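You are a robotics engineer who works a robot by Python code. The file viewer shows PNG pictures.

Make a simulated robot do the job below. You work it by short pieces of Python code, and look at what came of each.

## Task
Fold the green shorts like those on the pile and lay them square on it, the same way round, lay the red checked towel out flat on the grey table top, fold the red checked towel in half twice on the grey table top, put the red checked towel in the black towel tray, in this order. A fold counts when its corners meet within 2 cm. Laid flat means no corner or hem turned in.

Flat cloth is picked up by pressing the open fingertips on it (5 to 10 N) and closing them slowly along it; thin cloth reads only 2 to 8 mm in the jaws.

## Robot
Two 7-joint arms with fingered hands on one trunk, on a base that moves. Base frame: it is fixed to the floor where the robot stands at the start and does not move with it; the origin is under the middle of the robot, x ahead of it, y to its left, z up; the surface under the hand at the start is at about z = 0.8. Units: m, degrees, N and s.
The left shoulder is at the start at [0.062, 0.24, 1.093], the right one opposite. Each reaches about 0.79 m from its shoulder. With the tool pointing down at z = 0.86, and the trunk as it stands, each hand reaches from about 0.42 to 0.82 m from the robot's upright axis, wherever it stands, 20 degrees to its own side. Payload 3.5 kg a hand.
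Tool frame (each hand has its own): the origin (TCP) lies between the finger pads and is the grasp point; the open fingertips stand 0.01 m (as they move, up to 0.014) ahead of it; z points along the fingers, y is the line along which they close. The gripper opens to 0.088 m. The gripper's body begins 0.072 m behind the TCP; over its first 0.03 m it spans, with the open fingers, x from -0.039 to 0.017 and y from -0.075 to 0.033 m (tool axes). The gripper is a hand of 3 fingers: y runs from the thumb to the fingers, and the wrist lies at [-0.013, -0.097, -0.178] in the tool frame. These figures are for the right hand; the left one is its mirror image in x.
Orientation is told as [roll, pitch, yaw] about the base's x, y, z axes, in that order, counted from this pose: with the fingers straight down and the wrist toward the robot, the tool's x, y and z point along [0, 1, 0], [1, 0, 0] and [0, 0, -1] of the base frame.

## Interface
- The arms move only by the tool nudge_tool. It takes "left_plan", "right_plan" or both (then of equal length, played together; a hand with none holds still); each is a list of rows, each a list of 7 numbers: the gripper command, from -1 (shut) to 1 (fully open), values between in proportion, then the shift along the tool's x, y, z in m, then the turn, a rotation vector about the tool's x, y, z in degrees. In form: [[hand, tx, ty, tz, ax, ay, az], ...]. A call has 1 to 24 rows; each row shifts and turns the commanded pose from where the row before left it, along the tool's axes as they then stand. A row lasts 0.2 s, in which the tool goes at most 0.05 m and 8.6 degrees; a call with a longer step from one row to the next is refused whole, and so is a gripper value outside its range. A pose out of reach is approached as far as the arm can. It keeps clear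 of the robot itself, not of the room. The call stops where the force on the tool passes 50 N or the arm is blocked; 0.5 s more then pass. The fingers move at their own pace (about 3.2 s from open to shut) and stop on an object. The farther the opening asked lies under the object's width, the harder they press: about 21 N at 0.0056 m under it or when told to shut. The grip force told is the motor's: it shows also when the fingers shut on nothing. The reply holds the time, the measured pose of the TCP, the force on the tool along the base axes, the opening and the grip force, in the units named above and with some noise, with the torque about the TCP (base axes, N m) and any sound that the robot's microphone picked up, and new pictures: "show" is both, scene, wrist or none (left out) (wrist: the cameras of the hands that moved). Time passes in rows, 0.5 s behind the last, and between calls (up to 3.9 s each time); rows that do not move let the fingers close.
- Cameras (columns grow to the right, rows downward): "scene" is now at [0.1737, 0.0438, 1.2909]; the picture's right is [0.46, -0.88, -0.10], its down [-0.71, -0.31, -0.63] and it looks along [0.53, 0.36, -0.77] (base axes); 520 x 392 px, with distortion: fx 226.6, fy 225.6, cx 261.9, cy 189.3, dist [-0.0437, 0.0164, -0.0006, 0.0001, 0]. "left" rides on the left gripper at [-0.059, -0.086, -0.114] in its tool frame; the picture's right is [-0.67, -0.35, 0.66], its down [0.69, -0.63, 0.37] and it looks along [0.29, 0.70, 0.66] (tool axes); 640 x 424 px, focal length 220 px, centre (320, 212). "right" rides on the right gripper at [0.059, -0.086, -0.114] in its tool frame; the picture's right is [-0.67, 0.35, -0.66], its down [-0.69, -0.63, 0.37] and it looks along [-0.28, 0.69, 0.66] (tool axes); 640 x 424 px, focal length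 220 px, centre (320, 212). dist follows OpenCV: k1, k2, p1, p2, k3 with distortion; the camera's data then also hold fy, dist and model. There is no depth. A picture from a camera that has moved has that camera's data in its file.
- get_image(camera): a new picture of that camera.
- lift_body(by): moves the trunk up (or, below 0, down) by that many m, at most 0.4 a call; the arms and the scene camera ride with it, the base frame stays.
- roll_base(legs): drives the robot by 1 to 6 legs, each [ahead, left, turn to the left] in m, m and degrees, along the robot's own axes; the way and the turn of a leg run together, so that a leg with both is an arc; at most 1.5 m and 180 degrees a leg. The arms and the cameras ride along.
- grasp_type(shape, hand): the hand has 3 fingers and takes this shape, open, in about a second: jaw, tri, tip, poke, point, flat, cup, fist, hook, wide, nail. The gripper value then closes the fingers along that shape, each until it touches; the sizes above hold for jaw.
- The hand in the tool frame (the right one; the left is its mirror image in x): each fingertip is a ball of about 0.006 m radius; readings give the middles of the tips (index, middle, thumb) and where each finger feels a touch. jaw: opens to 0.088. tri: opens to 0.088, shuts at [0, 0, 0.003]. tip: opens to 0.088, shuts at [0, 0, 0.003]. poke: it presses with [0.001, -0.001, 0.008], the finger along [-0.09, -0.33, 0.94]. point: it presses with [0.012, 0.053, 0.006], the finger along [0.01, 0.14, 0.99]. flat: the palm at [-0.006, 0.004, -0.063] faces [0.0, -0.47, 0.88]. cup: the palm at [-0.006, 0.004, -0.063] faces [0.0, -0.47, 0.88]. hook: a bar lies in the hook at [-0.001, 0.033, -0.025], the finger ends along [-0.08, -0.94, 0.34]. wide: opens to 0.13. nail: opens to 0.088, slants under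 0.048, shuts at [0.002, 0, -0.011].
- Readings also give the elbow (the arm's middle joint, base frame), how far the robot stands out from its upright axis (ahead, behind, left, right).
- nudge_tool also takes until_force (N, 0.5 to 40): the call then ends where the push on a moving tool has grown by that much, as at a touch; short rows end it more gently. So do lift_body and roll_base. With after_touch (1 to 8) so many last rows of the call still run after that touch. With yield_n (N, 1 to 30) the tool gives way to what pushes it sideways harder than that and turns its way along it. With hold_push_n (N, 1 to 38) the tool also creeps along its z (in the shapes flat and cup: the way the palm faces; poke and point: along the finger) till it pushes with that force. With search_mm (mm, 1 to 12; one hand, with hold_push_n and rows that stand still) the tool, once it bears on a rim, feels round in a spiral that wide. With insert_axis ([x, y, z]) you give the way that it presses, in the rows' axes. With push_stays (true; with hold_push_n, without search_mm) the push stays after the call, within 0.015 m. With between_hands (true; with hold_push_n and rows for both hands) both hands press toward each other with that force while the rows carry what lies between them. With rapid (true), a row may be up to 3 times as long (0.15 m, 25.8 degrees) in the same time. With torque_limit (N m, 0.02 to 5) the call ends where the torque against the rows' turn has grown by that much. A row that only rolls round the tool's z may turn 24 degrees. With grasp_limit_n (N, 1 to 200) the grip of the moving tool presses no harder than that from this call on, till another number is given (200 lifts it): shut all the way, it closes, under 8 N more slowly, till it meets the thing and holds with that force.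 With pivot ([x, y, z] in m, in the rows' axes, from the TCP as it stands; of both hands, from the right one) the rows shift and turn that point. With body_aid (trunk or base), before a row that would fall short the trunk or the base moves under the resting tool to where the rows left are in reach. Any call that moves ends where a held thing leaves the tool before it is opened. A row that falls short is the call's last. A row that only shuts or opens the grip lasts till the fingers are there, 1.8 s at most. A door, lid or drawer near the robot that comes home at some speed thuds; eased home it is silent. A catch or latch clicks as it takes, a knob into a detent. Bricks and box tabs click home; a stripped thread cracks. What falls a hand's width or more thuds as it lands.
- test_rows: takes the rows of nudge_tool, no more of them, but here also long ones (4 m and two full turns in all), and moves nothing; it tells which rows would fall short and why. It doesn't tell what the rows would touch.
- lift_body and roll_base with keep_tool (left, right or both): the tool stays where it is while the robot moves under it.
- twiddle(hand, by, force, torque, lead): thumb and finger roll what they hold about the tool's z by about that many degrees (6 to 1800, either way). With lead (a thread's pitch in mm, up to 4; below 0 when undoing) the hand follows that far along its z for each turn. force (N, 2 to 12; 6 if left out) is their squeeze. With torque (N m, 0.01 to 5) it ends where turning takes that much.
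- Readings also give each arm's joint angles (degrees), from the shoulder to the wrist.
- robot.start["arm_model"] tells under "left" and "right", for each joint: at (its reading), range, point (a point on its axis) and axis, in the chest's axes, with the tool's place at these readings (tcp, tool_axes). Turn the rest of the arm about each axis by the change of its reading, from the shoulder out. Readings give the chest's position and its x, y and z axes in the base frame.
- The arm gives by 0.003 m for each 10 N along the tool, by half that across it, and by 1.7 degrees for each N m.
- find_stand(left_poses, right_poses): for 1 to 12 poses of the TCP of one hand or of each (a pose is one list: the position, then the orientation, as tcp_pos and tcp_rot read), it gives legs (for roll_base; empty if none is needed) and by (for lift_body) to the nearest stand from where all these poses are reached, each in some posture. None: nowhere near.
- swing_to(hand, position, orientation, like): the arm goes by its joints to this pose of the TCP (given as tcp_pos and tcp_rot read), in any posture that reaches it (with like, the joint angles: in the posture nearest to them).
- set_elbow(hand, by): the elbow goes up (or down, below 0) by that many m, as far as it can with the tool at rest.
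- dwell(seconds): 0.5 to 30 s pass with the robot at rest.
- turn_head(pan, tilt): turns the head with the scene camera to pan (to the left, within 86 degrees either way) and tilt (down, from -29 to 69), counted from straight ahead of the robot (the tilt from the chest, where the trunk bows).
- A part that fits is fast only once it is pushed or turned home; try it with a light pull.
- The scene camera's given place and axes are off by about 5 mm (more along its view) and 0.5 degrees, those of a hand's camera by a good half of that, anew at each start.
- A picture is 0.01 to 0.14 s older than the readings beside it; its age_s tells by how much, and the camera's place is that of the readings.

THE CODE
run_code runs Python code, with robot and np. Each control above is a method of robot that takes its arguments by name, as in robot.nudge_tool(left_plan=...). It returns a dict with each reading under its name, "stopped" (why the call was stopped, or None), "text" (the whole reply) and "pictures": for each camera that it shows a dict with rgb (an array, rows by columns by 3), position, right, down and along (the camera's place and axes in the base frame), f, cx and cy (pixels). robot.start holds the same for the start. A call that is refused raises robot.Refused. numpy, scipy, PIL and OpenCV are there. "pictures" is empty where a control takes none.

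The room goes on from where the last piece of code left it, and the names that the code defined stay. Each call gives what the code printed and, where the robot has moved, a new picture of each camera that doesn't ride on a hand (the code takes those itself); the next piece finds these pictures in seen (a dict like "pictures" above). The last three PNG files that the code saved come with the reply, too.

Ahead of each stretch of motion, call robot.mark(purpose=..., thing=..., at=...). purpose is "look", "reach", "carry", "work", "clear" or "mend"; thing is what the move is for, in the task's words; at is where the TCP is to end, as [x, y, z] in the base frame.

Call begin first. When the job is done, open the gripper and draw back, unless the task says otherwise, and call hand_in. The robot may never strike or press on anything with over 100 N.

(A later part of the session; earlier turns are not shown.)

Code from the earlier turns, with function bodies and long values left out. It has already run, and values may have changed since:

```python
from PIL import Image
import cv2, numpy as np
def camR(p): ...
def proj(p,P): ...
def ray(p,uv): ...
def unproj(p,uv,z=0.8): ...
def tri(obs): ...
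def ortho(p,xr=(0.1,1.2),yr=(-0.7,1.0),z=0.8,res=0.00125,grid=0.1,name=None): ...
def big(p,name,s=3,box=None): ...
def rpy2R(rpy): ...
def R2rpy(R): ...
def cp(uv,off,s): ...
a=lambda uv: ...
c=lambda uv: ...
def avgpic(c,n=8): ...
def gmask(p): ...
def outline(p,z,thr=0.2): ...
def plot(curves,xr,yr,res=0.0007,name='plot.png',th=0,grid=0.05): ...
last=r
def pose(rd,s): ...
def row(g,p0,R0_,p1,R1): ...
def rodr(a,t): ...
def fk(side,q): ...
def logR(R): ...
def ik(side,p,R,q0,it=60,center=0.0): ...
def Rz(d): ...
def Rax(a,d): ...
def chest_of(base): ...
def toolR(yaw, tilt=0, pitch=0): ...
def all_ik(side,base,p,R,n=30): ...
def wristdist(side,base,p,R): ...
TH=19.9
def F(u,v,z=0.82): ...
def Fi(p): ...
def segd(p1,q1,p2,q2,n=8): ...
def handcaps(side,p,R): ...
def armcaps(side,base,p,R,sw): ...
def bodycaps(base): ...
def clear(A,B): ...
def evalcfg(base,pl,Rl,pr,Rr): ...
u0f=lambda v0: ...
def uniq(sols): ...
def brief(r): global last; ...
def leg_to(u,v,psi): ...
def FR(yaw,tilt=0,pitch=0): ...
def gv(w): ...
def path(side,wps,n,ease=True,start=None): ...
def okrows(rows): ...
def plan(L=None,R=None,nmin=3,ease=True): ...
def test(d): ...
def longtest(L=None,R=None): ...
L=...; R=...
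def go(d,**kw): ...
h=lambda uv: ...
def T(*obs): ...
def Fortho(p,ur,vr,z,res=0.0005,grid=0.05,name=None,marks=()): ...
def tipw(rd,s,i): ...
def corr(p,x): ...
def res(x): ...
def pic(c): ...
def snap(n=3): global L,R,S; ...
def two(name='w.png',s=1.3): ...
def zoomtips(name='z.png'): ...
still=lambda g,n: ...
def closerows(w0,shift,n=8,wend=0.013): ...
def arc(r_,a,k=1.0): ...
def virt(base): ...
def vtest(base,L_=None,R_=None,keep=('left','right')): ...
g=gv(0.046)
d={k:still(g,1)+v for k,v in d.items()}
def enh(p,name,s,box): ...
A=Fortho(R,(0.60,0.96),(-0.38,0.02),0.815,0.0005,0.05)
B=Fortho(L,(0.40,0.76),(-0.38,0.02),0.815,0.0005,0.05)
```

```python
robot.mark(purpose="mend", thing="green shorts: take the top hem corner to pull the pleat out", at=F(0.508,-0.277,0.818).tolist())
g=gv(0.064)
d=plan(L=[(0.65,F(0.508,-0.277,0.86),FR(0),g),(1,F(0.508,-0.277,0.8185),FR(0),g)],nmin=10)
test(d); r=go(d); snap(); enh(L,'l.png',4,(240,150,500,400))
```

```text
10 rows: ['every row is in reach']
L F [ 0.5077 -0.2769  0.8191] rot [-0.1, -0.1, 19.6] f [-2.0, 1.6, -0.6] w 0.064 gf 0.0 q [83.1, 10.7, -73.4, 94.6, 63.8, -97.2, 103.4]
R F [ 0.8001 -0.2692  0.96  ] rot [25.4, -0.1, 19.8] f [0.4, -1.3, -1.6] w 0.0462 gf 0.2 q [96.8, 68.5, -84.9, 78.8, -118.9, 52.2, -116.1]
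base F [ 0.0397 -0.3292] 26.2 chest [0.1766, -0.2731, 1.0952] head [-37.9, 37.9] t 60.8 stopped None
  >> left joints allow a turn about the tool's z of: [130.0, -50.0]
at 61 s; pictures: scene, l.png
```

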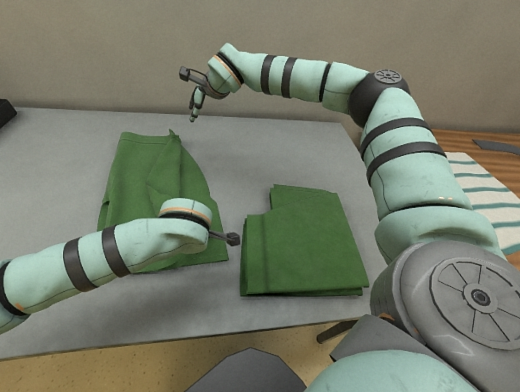

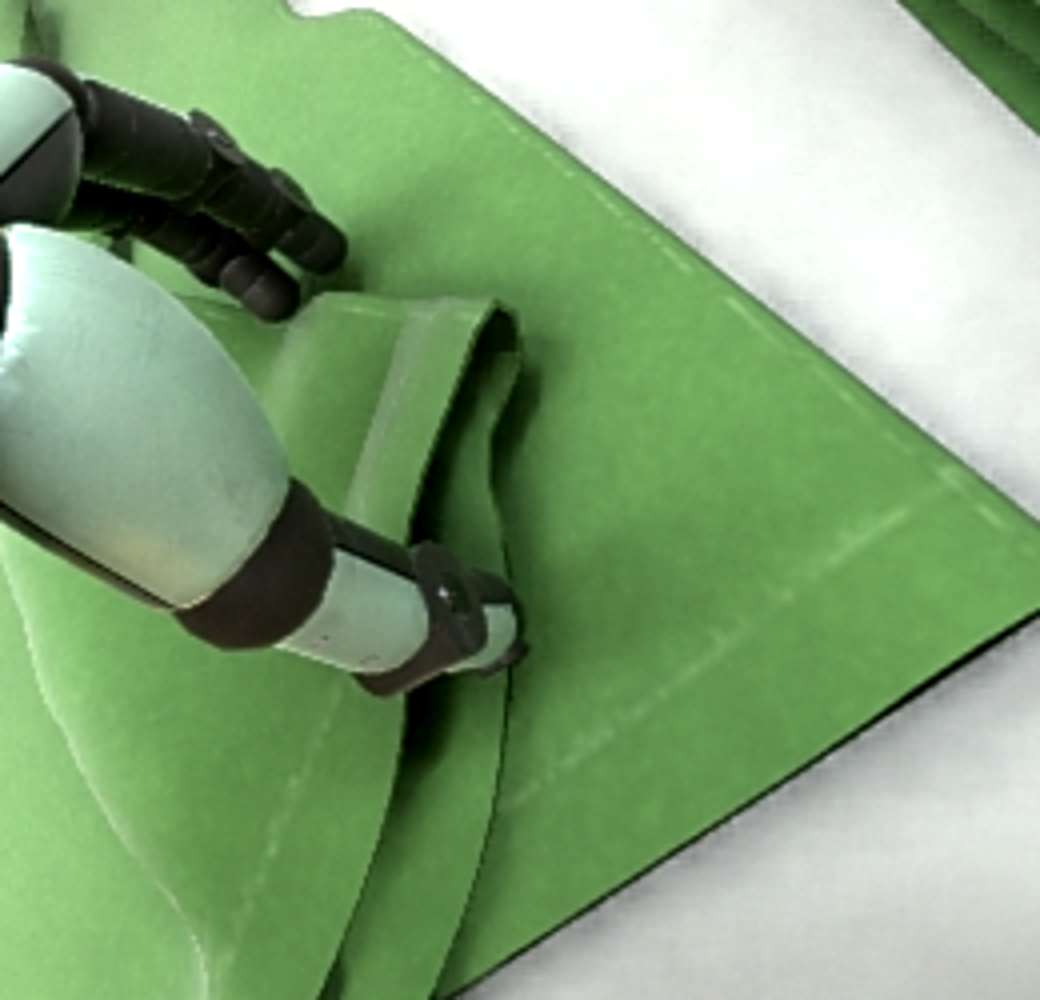

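```python
r=go(dict(left_plan=closerows(0.064,0,n=10)))
snap(2); enh(L,'l1.png',3,(240,150,500,400))
d=plan(L=[(1,F(0.502,-0.283,0.845),FR(-5),-1)],nmin=4); r=go(d)
snap(2); enh(L,'l.png',3,(240,100,600,400))
```

```text
L F [ 0.5075 -0.2769  0.8193] rot [-0.1, -0.1, 19.6] f [-1.9, 1.5, -0.5] w 0.01 gf 21.1 q [83.1, 10.7, -73.4, 94.7, 63.8, -97.2, 103.4]
R F [ 0.8    -0.2692  0.96  ] rot [25.4, -0.1, 19.8] f [0.4, -1.4, -1.6] w 0.0462 gf 0.0 q [96.8, 68.5, -84.9, 78.8, -118.9, 52.2, -116.1]
base F [ 0.0397 -0.3292] 26.2 chest [0.1765, -0.2731, 1.0952] head [-37.9, 37.9] t 65.0 stopped None
  >> left_mean force: [-1.8, 1.53, -0.63]
  >> right_mean force: [0.37, -1.32, -1.59]
  >> left joints allow a turn about the tool's z of: [130.0, -50.0]
L F [ 0.5023 -0.2831  0.8447] rot [0.0, 0.1, 15.0] f [-1.6, 1.4, -1.9] w 0.01 gf 20.9 q [85.3, 11.8, -71.4, 97.2, 67.6, -97.6, 99.7]
R F [ 0.8    -0.2692  0.96  ] rot [25.4, -0.1, 19.8] f [0.4, -1.4, -1.6] w 0.0462 gf 0.2 q [96.8, 68.5, -84.9, 78.8, -118.9, 52.2, -116.1]
base F [ 0.0397 -0.3292] 26.2 chest [0.1766, -0.2731, 1.0952] head [-37.9, 37.9] t 66.2 stopped None
  >> left joints allow a turn about the tool's z of: [130.0, -60.0]
at 66 s; pictures: scene, l1.png, l.png
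```

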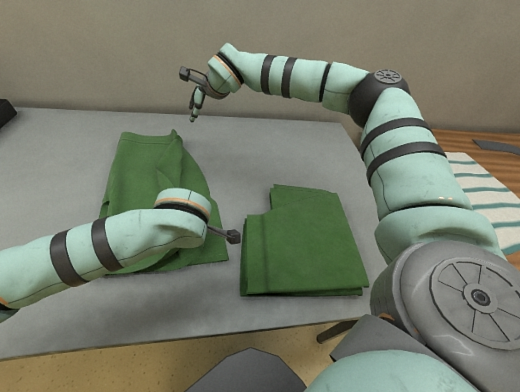

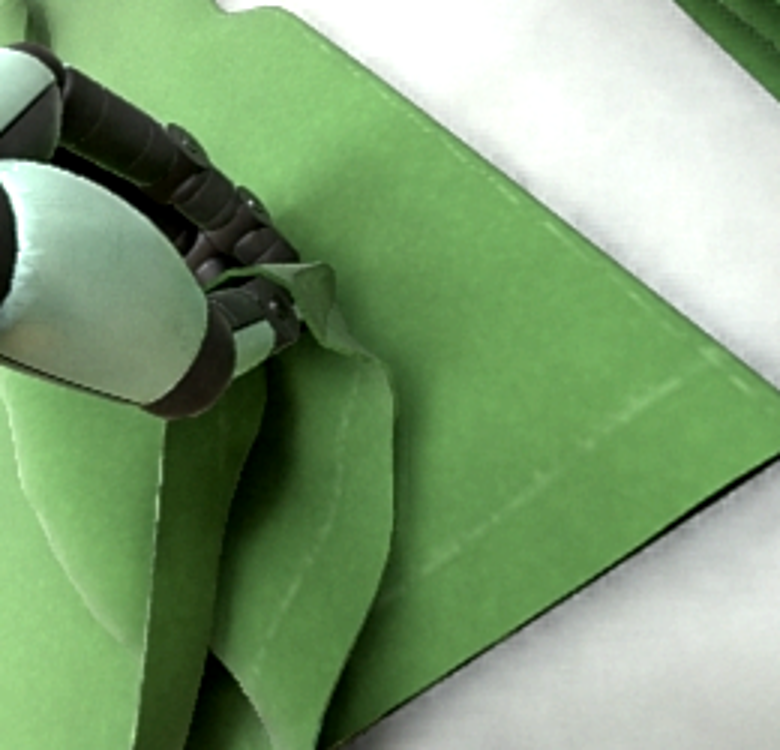

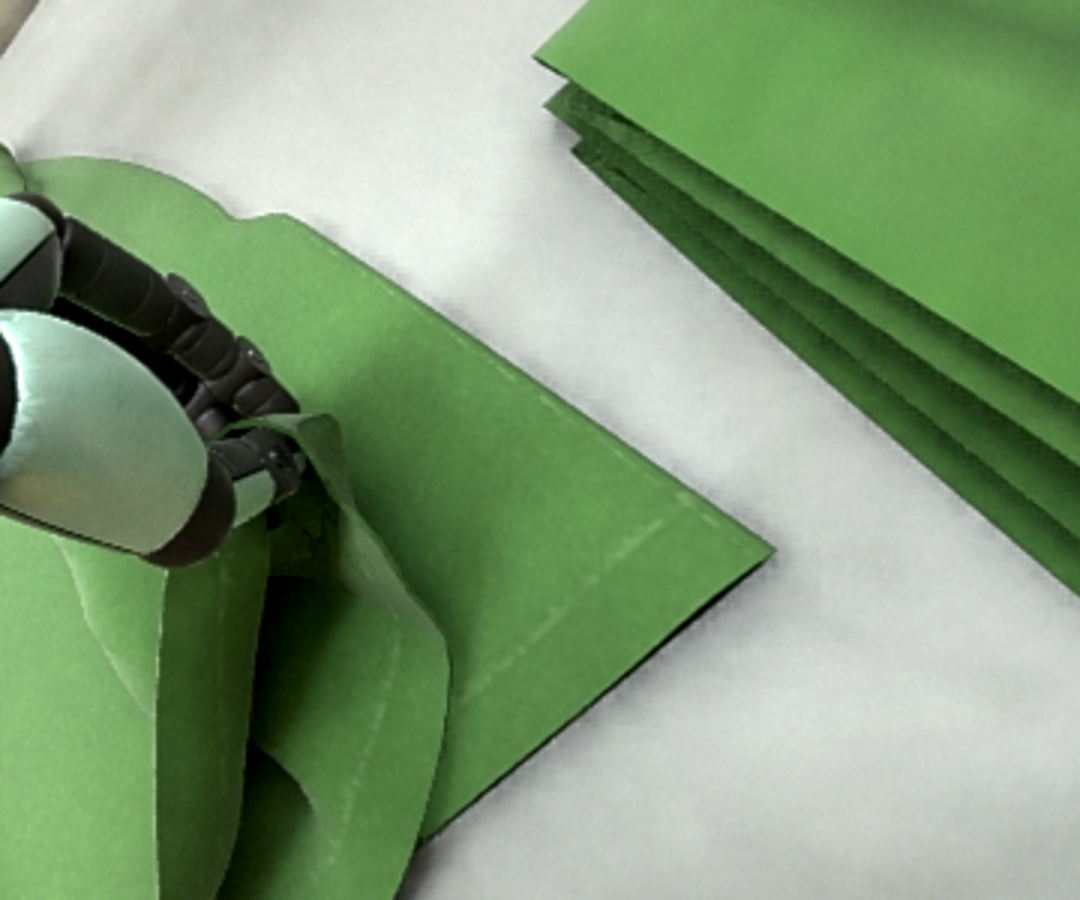

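```python
robot.mark(purpose="mend", thing="green shorts: draw the top hem corner onto its mate", at=F(0.452,-0.314,0.83).tolist())
d=plan(L=[(0.5,F(0.477,-0.303,0.85),FR(-18),-1),(1,F(0.452,-0.314,0.835),FR(-30),-1)],nmin=9); test(d); r=go(d)
snap(3); two(); big(S,'s.png',4,box=(60,100,300,310))
```

```text
9 rows: ['every row is in reach']
L F [ 0.4524 -0.3134  0.8347] rot [0.1, -0.2, -10.1] f [-0.2, 4.3, 0.7] w 0.009 gf 20.7 q [82.1, 14.5, -72.8, 105.5, 66.3, -84.5, 76.2]
R F [ 0.8    -0.2692  0.96  ] rot [25.4, -0.1, 19.8] f [0.4, -1.4, -1.6] w 0.0462 gf 0.0 q [96.8, 68.5, -84.9, 78.8, -118.9, 52.2, -116.1]
base F [ 0.0397 -0.3292] 26.2 chest [0.1765, -0.273, 1.0952] head [-37.9, 37.9] t 68.5 stopped None
  >> left joints allow a turn about the tool's z of: [120.0, -70.0]
at 69 s; pictures: scene, w.png, s.png
```

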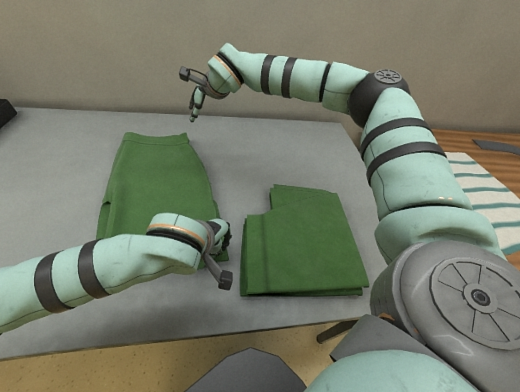

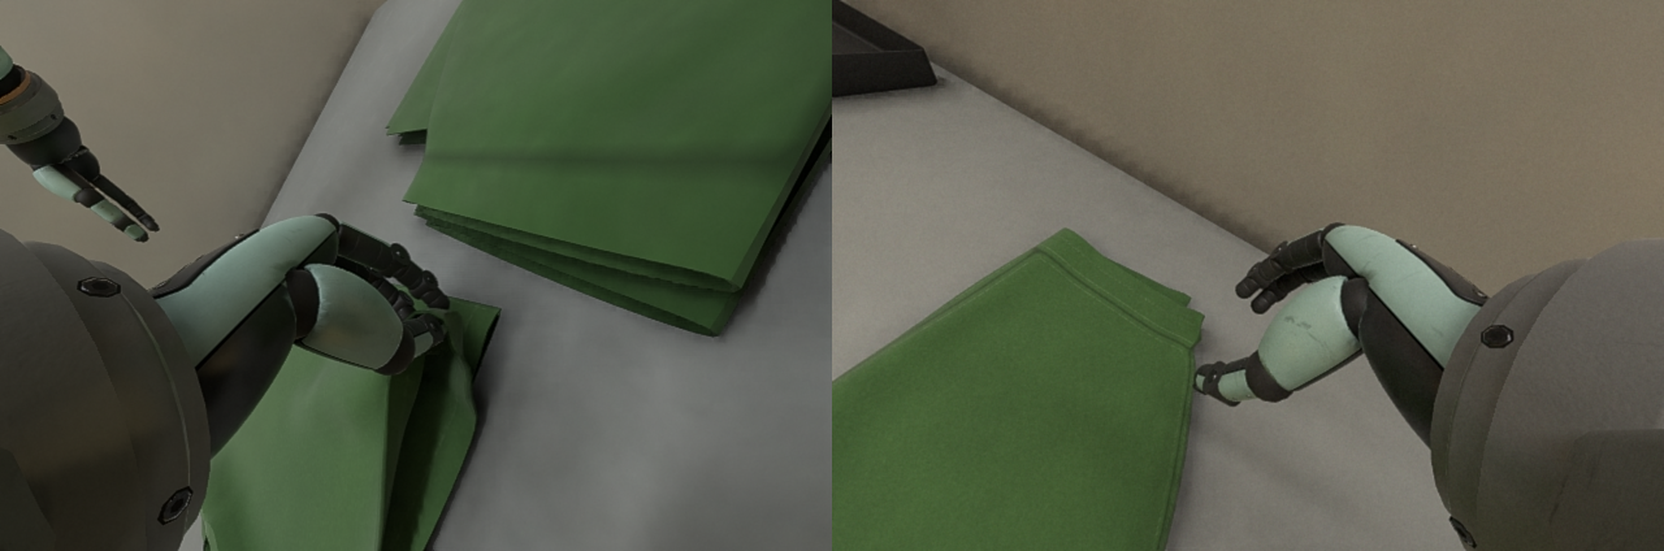

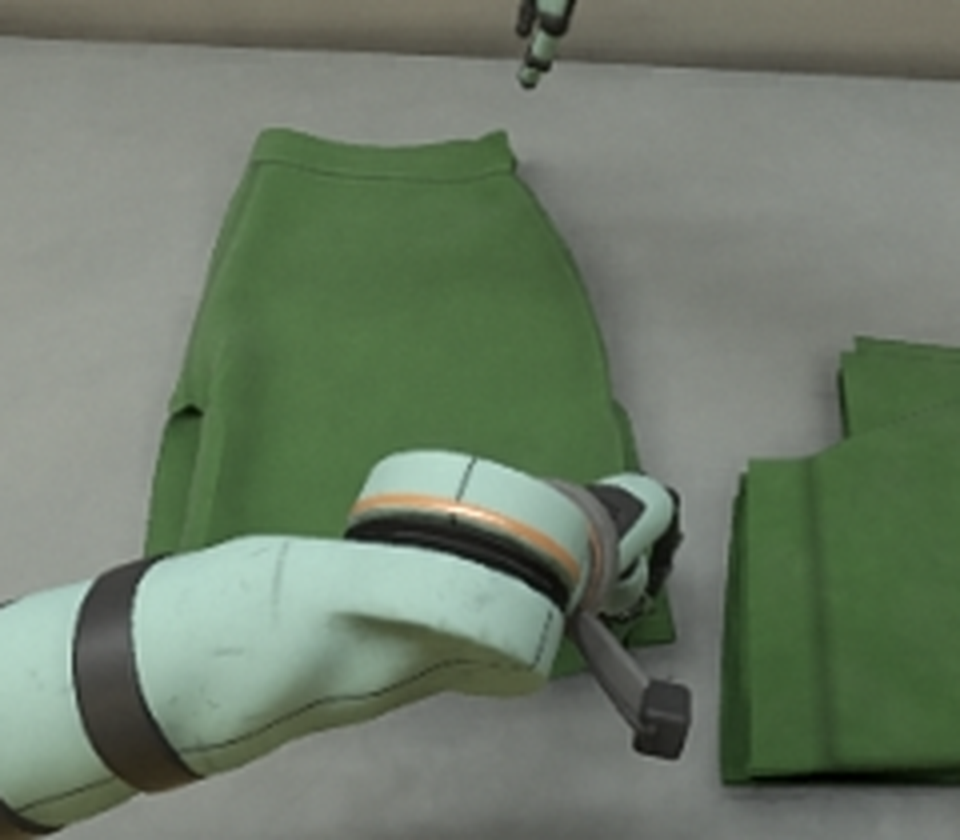

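```python
A=Fortho(R,(0.60,0.96),(-0.38,0.02),0.812,0.0005,0.02); B=Fortho(L,(0.34,0.70),(-0.42,-0.02),0.81,0.0005,0.02)
Image.fromarray(np.clip(np.hstack([A,B])*1.6,0,255).astype(np.uint8)).save('o.png')
Fortho(S,(0.36,0.98),(-0.42,0.1),0.812,0.0006,0.05,'o2.png');
```

```text
at 69 s; pictures: o.png, o2.png
```

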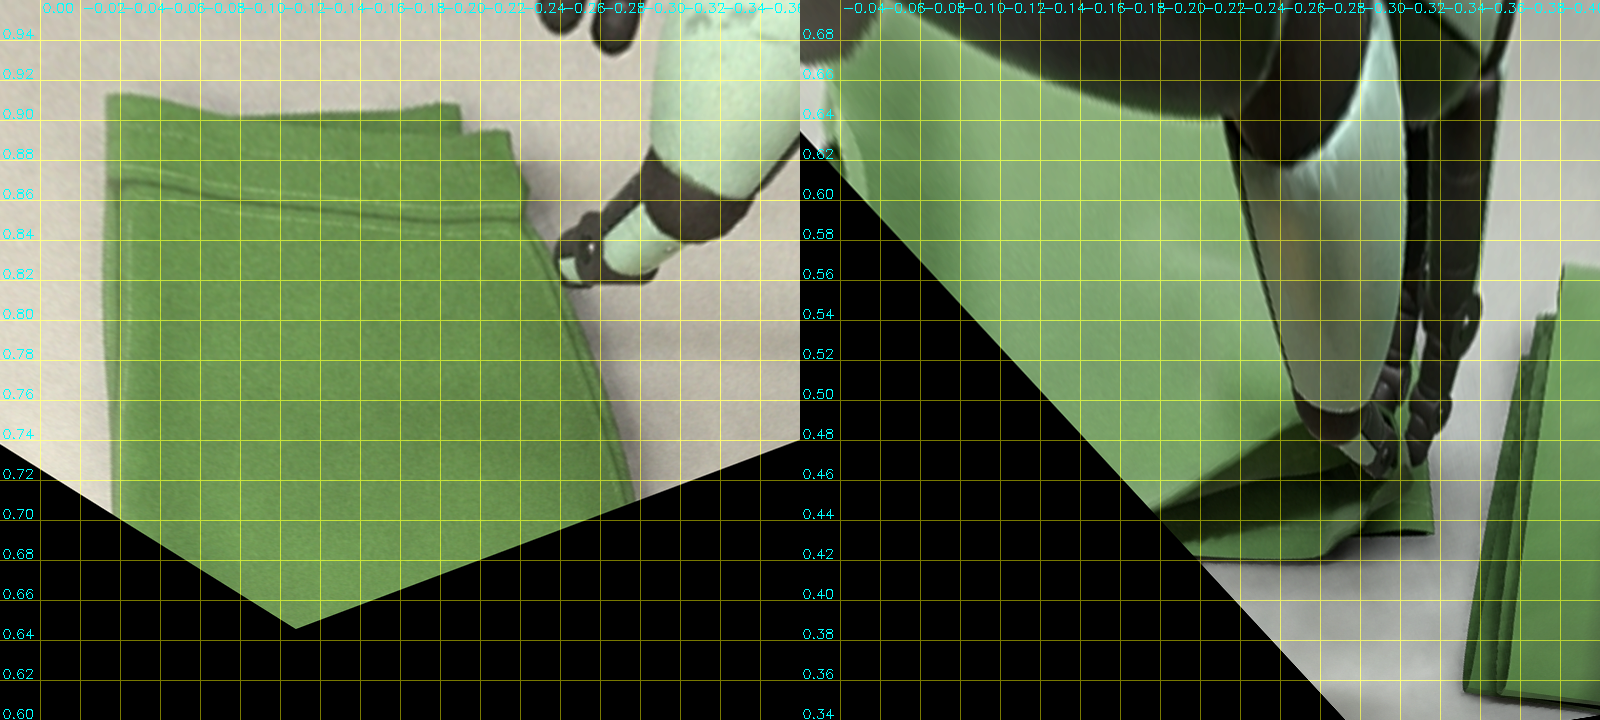

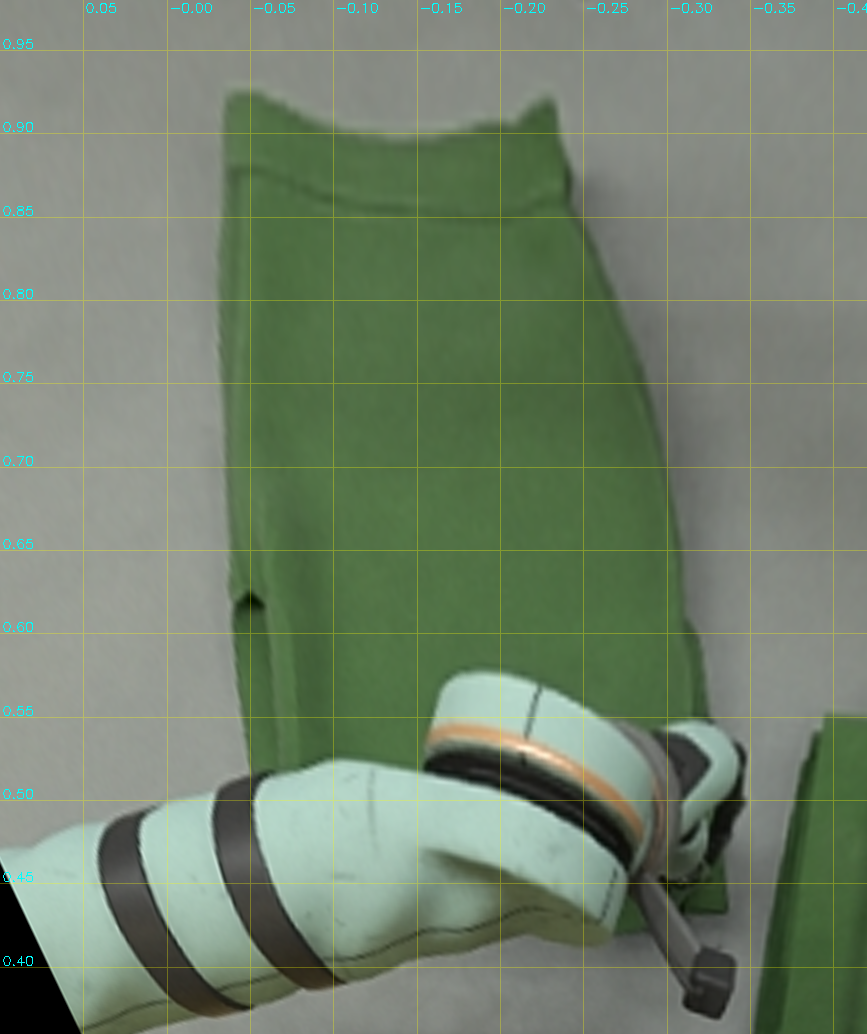

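```python
enh(R,'r.png',8,(160,160,310,300)); enh(S,'s.png',12,(110,115,210,175))
print(Fi(R['position']),Fi(S['position']))
```

```text
[ 0.7114 -0.266   1.0925] [ 0.2167 -0.3057  1.2959]
at 69 s; pictures: r.png, s.png
```

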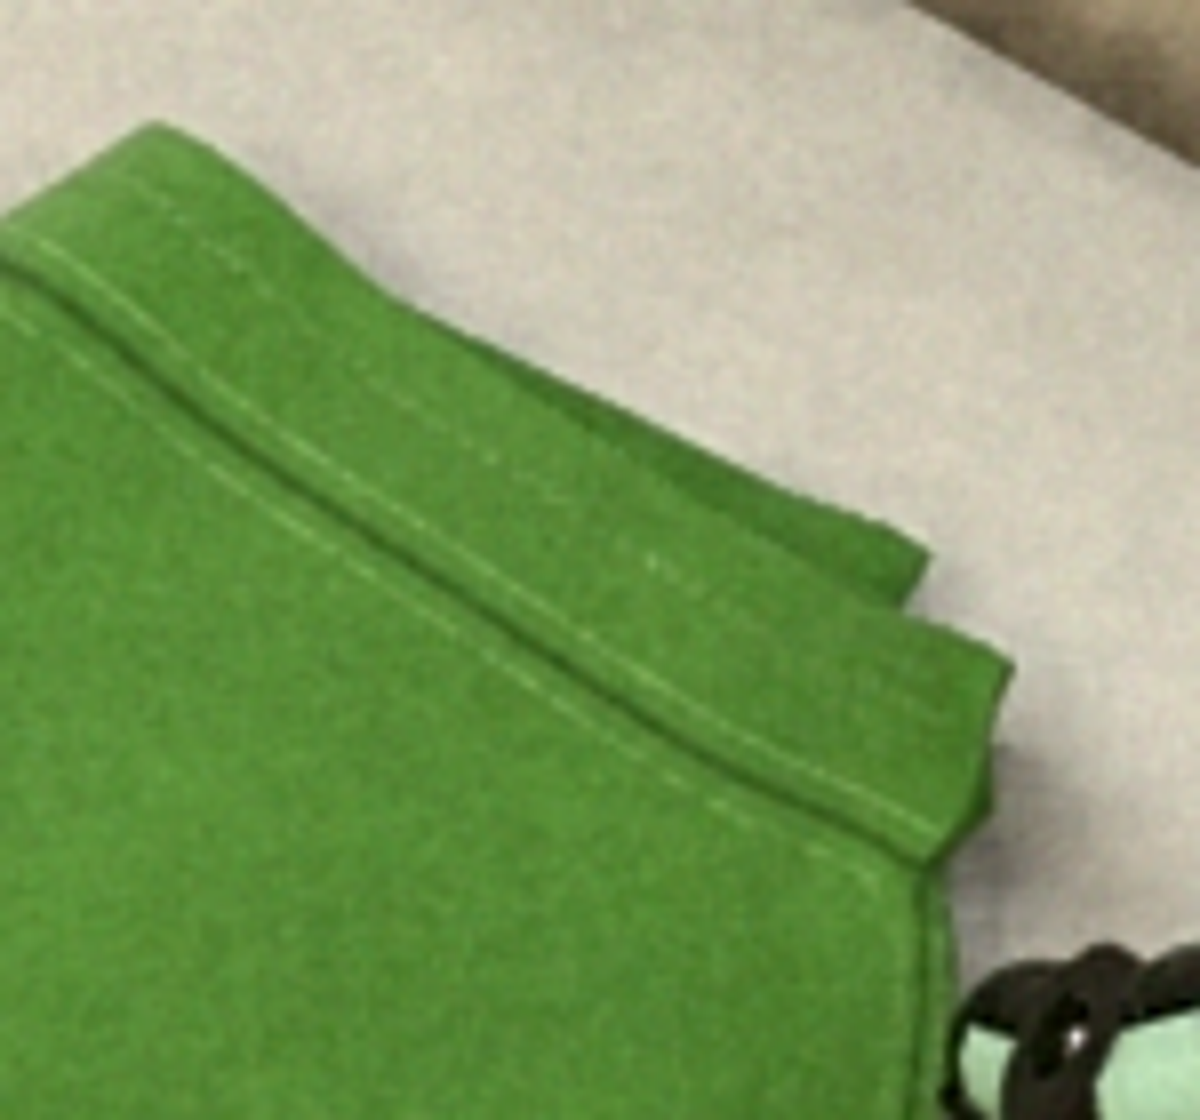

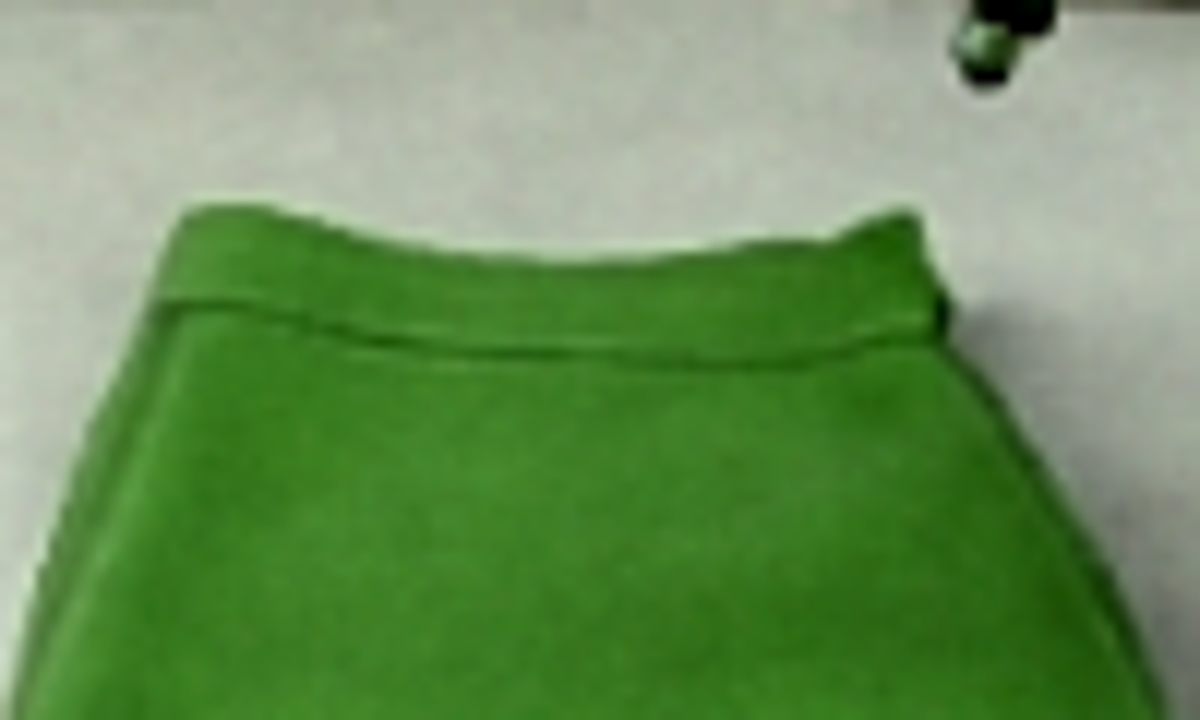

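```python
r_=lambda uv:(R,cp(uv,(160,160),8)); s_=lambda uv:(S,cp(uv,(110,115),12))
print('corner',T(r_((1015,665)),s_((917,210))))
print('seam end',T(r_((930,866)),s_((935,338))))
print('fold top',T(r_((160,121)),s_((205,206))))
print('lower corner',Fi(unproj(R,[r_((932,553))[1]],0.812)[0]))
```

```text
corner (array([ 0.8728, -0.2378,  0.8451]), [0.0004, 0.0004])
seam end (array([ 0.8461, -0.2409,  0.8221]), [0.0004, 0.0004])
fold top (array([ 0.9005, -0.0486,  0.8289]), [0.0007, 0.0007])
lower corner [ 0.908  -0.2094  0.812 ]
at 69 s; pictures: none, as the robot has not moved
```

```python
for yaw,tl,pt in ((0,45,10),(0,50,15),(0,50,20),(0,40,20),(-15,50,10),(-20,50,0),(-30,50,0),(20,40,20)):
    Rm=FR(yaw,tl,pt); w=Fi(F(0.862,-0.229,0.831)+Rm@np.array([-0.013,-0.097,-0.178]))
    print(yaw,tl,pt,w.round(3),(Rz(-TH)@Rm)[:,1].round(2),vtest((0.0397,-0.3292,26.2),None,[(F(0.862,-0.24,0.87),Rm),(F(0.862,-0.229,0.831),Rm),(F(0.888,-0.195,0.835),Rm)]))
```

```text
0 45 10 [ 0.746 -0.364  0.929] [ 0.98 -0.    0.17] ['right hand would fall short: row 4 (row 4: joint 7 at its end (1 is at the shoulder); short by 0.005 m and 0.0 degrees']
0 50 15 [ 0.741 -0.374  0.907] [ 0.97 -0.    0.26] ['every row is in reach;']
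0 50 20 [ 0.735 -0.374  0.896] [ 0.94 -0.    0.34] ['every row is in reach;']
0 40 20 [ 0.727 -0.353  0.918] [ 0.94 -0.    0.34] ['every row is in reach;']
-15 50 10 [ 0.715 -0.339  0.917] [ 0.95 -0.25  0.17] ['right hand would fall short: row 2, 3 (row 2: joint 5 at its end (1 is at the shoulder); short by 0.004 m and 1.0 degrees']
-20 50 0 [ 0.721 -0.332  0.935] [ 0.94 -0.34  0.  ] ['every row is in reach;']
-30 50 0 [ 0.706 -0.306  0.935] [ 0.87 -0.5   0.  ] ['every row is in reach;']
20 40 20 [ 0.778 -0.392  0.918] [0.88 0.32 0.34] ['right hand would fall short: row 2, 3, 4 (row 2: joint 7 at its end (1 is at the shoulder); short by 0.023 m and 7.0 degrees']
at 69 s; pictures: scene
```

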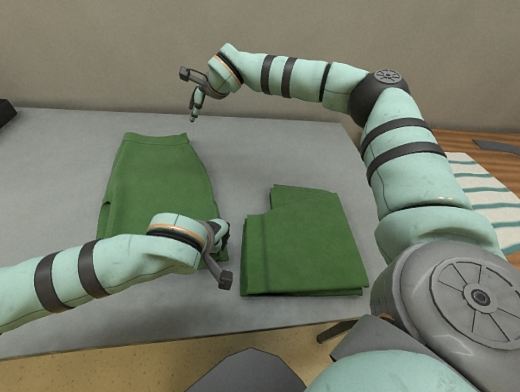

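```python
robot.mark(purpose="mend", thing="green shorts: take the top waist corner", at=F(0.863,-0.23,0.832).tolist())
g=gv(0.042); Rm=FR(-20,50,0)
d=plan(R=[(0.7,F(0.858,-0.25,0.872),Rm,g),(1,F(0.863,-0.229,0.832),Rm,g)],nmin=12); test(d); r=go(d)
snap(3); enh(R,'r.png',4,(150,140,420,380)); enh(S,'s.png',8,(110,100,240,180))
```

```text
12 rows: ['every row is in reach']
L F [ 0.4519 -0.3134  0.835 ] rot [0.0, -0.2, -10.0] f [-0.5, 4.3, 1.0] w 0.0036 gf 21.2 q [82.1, 14.5, -72.8, 105.6, 66.3, -84.6, 76.3]
R F [ 0.8632 -0.2305  0.8318] rot [49.5, -0.3, 0.1] f [-0.2, -0.3, -1.6] w 0.0422 gf 0.1 q [74.0, 49.2, -70.5, 57.5, -156.0, 31.0, -63.4]
base F [ 0.0397 -0.3292] 26.2 chest [0.1765, -0.2728, 1.0952] head [-37.9, 37.9] t 72.9 stopped None
  >> right joints allow a turn about the tool's z of: [50.0, -10.0]
at 73 s; pictures: scene, r.png, s.png
```

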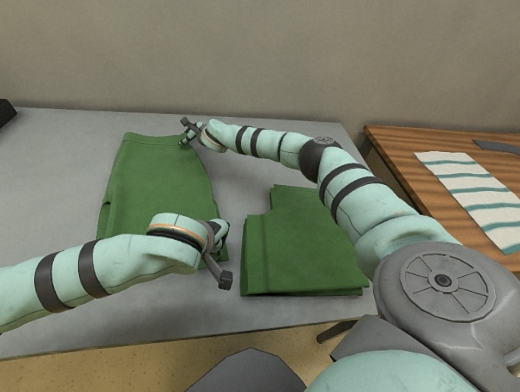

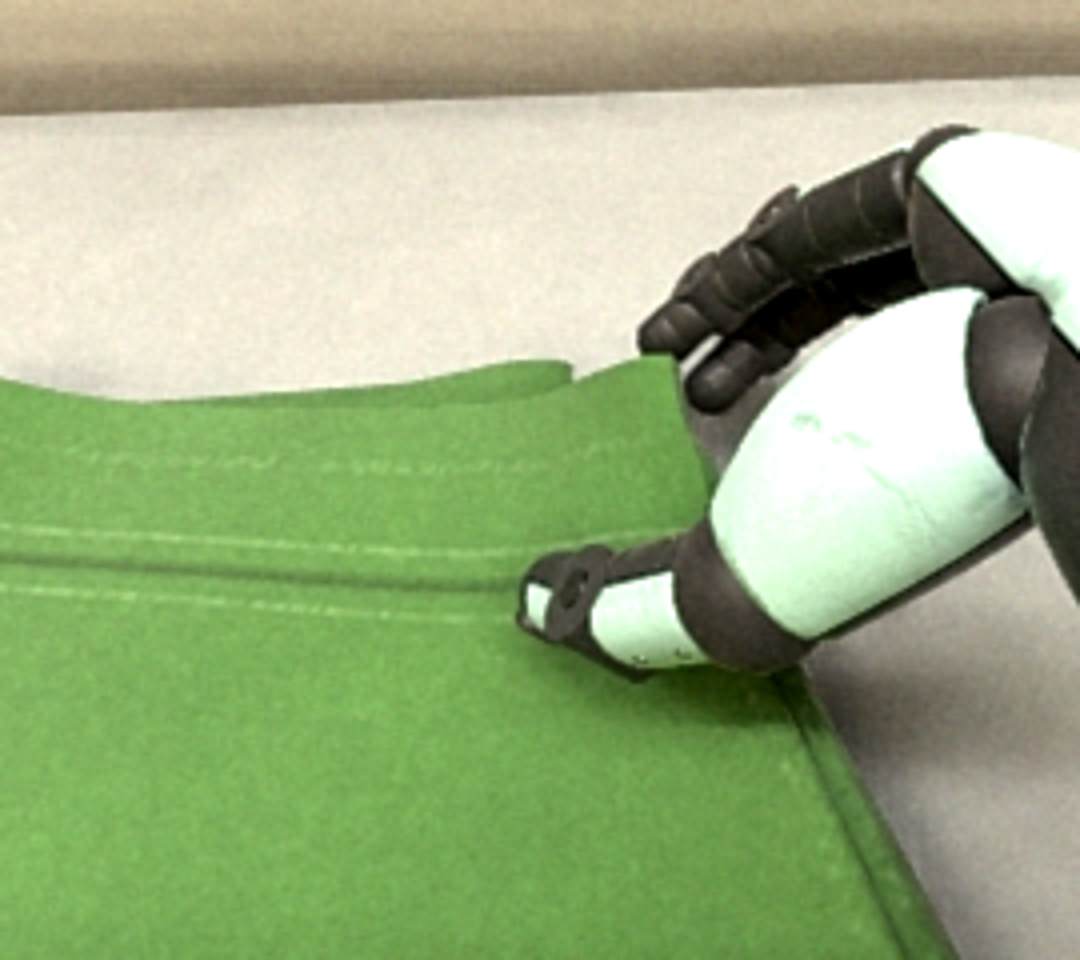

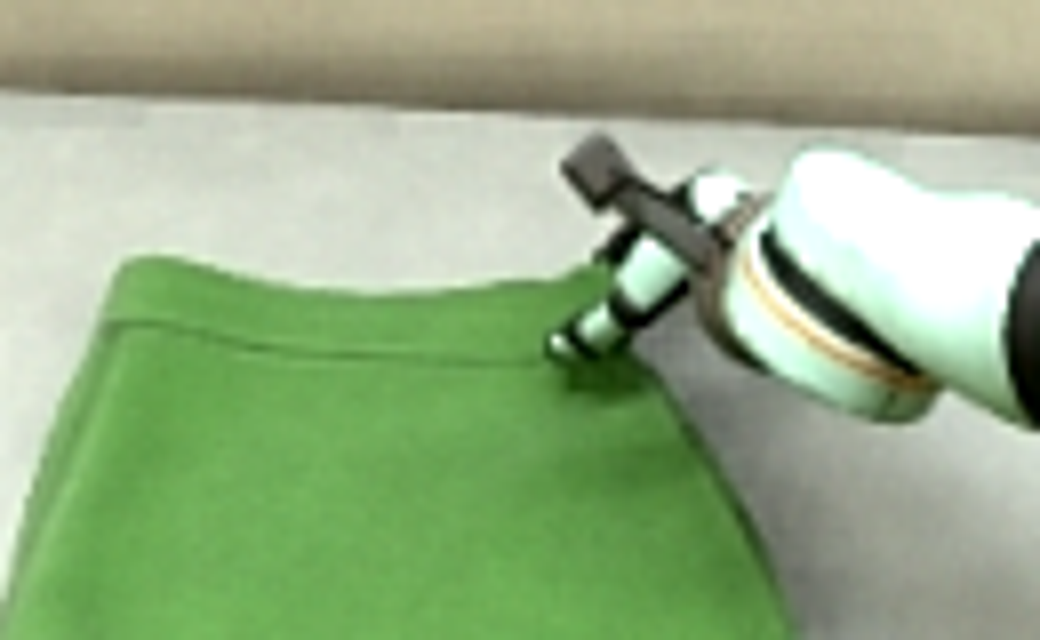

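```python
def closeplan(side,w0,target,Rm=None,n=6):
    p,R_=pose(last,side); Rm=R_ if Rm is None else Rm
    rows=path(side,[(1,target,Rm,0)],n,ease=False)
    for i in range(n): rows[i][0]=gv(w0+(0.013-w0)*(i+1)/n)
    return rows+still(-1,2)
r=go(dict(right_plan=closeplan('right',0.042,F(0.863,-0.225,0.830))))
snap(3); enh(R,'r.png',4,(100,140,420,380)); enh(L,'l.png',4,(200,180,460,424))
```

```text
L F [ 0.4518 -0.3134  0.835 ] rot [0.0, -0.2, -10.1] f [-0.7, 4.2, 0.8] w 0.0036 gf 21.1 q [82.1, 14.5, -72.8, 105.6, 66.3, -84.6, 76.3]
R F [ 0.8637 -0.2252  0.8301] rot [49.6, -0.3, 0.1] f [0.4, -0.1, -1.6] w 0.0066 gf 20.9 q [74.2, 48.1, -70.6, 56.3, -156.0, 30.8, -63.5]
base F [ 0.0397 -0.3292] 26.2 chest [0.1764, -0.2728, 1.0952] head [-37.9, 37.9] t 75.7 stopped None
  >> left_mean force: [-0.59, 4.1, 0.85]
  >> right_mean force: [0.39, -0.15, -1.6]
  >> right joints allow a turn about the tool's z of: [50.0, -10.0]
at 76 s; pictures: scene, r.png, l.png
```

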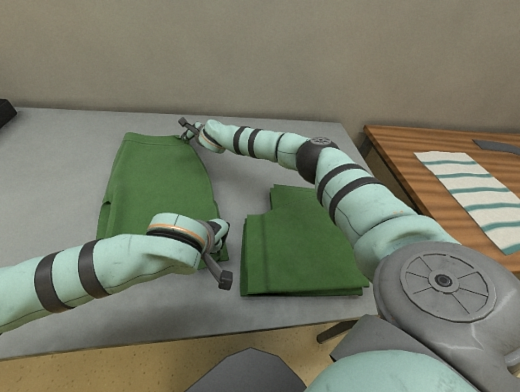

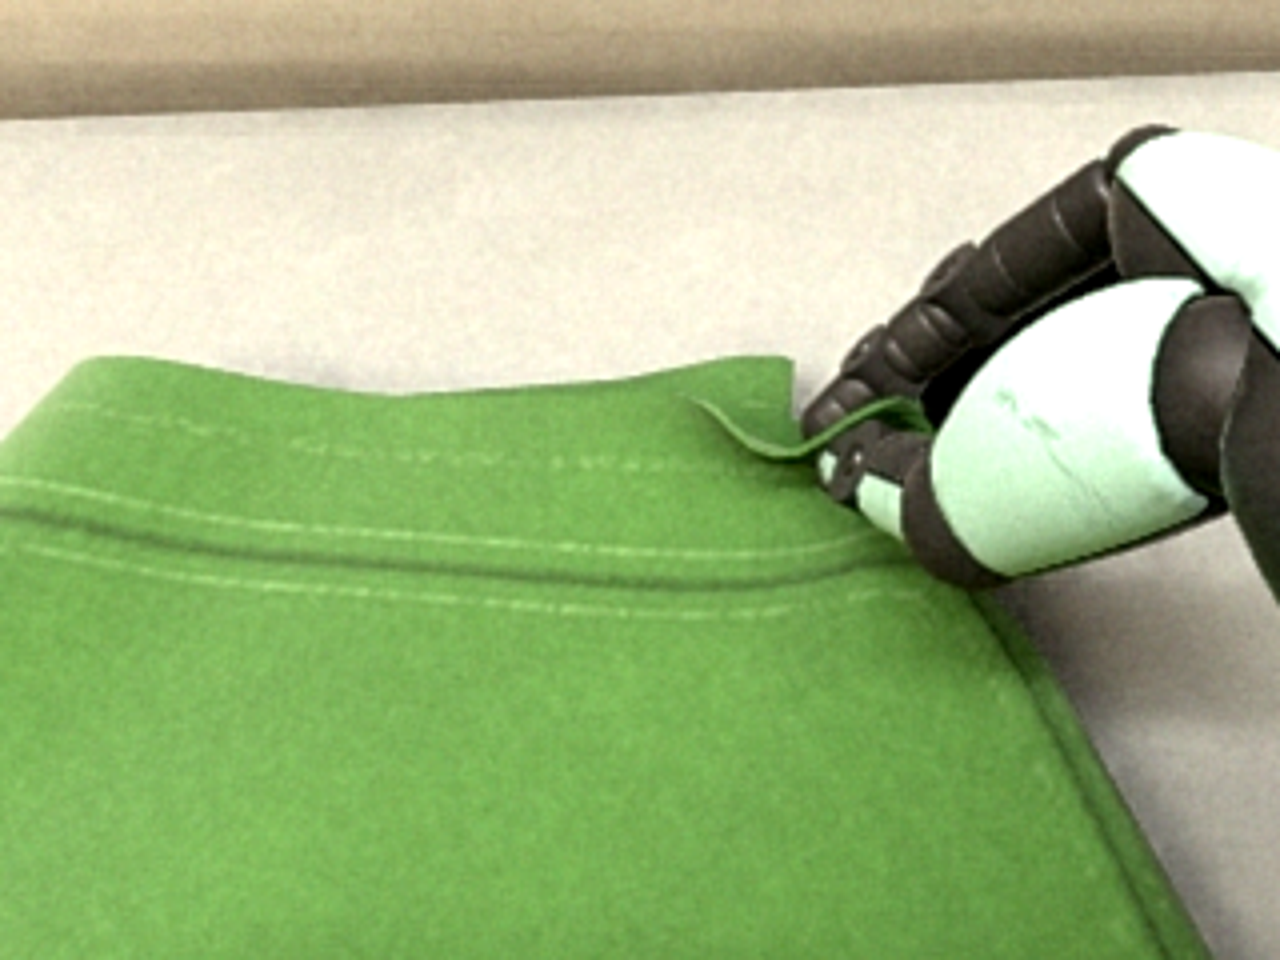

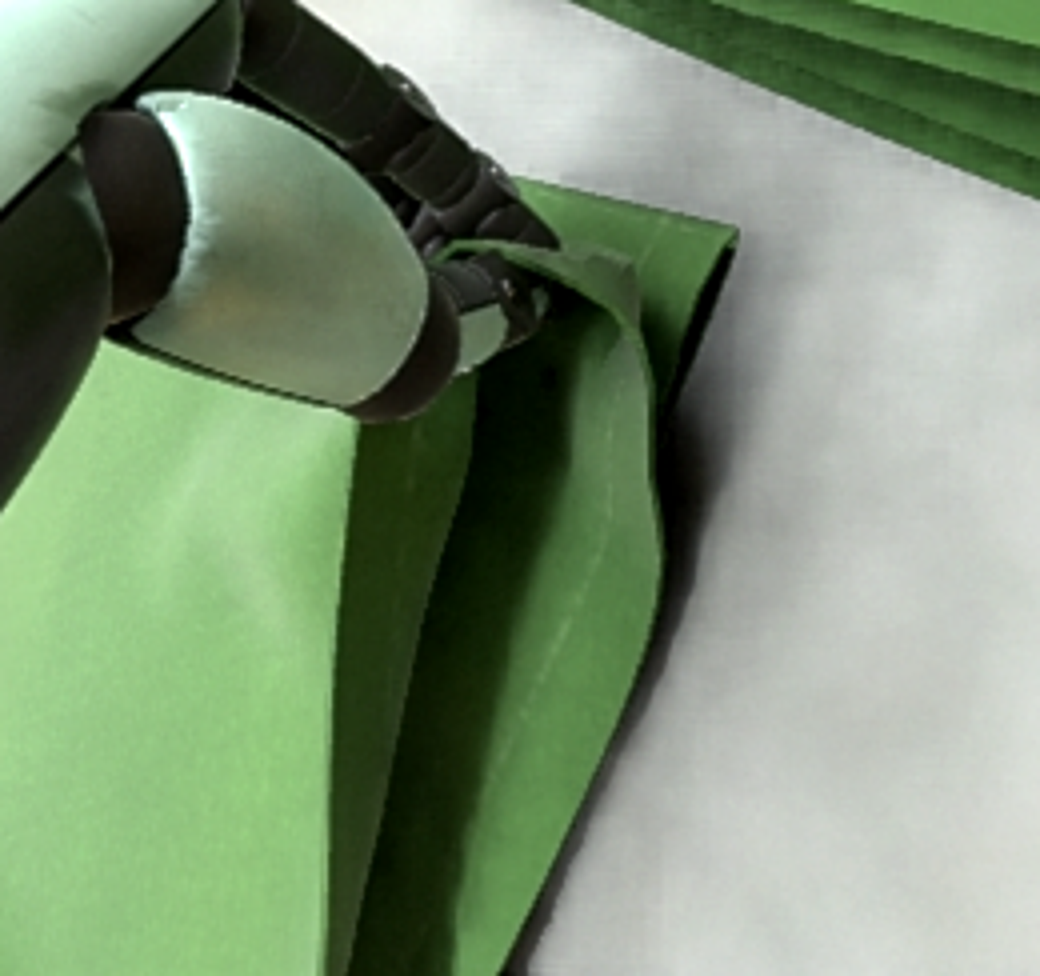

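```python
robot.mark(purpose="mend", thing="green shorts: slide the top half square", at=F(0.886,-0.195,0.828).tolist())
d=plan(L=[(1,F(0.470,-0.290,0.826),FR(-27),-1)],R=[(1,F(0.886,-0.195,0.829),Rm,-1)],nmin=7); test(d); r=go(d)
snap(3); two(); Fortho(S,(0.36,0.98),(-0.42,0.1),0.812,0.0006,0.05,'o2.png');
A=Fortho(R,(0.70,0.96),(-0.32,0.02),0.812,0.0004,0.02); Image.fromarray(np.clip(A*1.6,0,255).astype(np.uint8)).save('o.png')
```

```text
7 rows: ['every row is in reach']
L F [ 0.4697 -0.2903  0.8261] rot [0.3, 0.3, -7.1] f [-1.1, 2.6, -0.5] w 0.0036 gf 21.2 q [81.1, 16.5, -72.4, 103.3, 65.8, -83.0, 74.6]
R F [ 0.8858 -0.1951  0.8288] rot [50.3, 0.2, 0.0] f [0.5, -1.2, -2.2] w 0.0032 gf 20.9 q [79.1, 37.7, -73.4, 36.9, -140.7, 23.1, -73.8]
base F [ 0.0397 -0.3292] 26.2 chest [0.1763, -0.2727, 1.0952] head [-37.9, 37.9] t 78.5 stopped None
  >> left joints allow a turn about the tool's z of: [120.0, -70.0]
  >> right joints allow a turn about the tool's z of: [20.0, -40.0]
at 78 s; pictures: scene, w.png, o2.png, o.png
```

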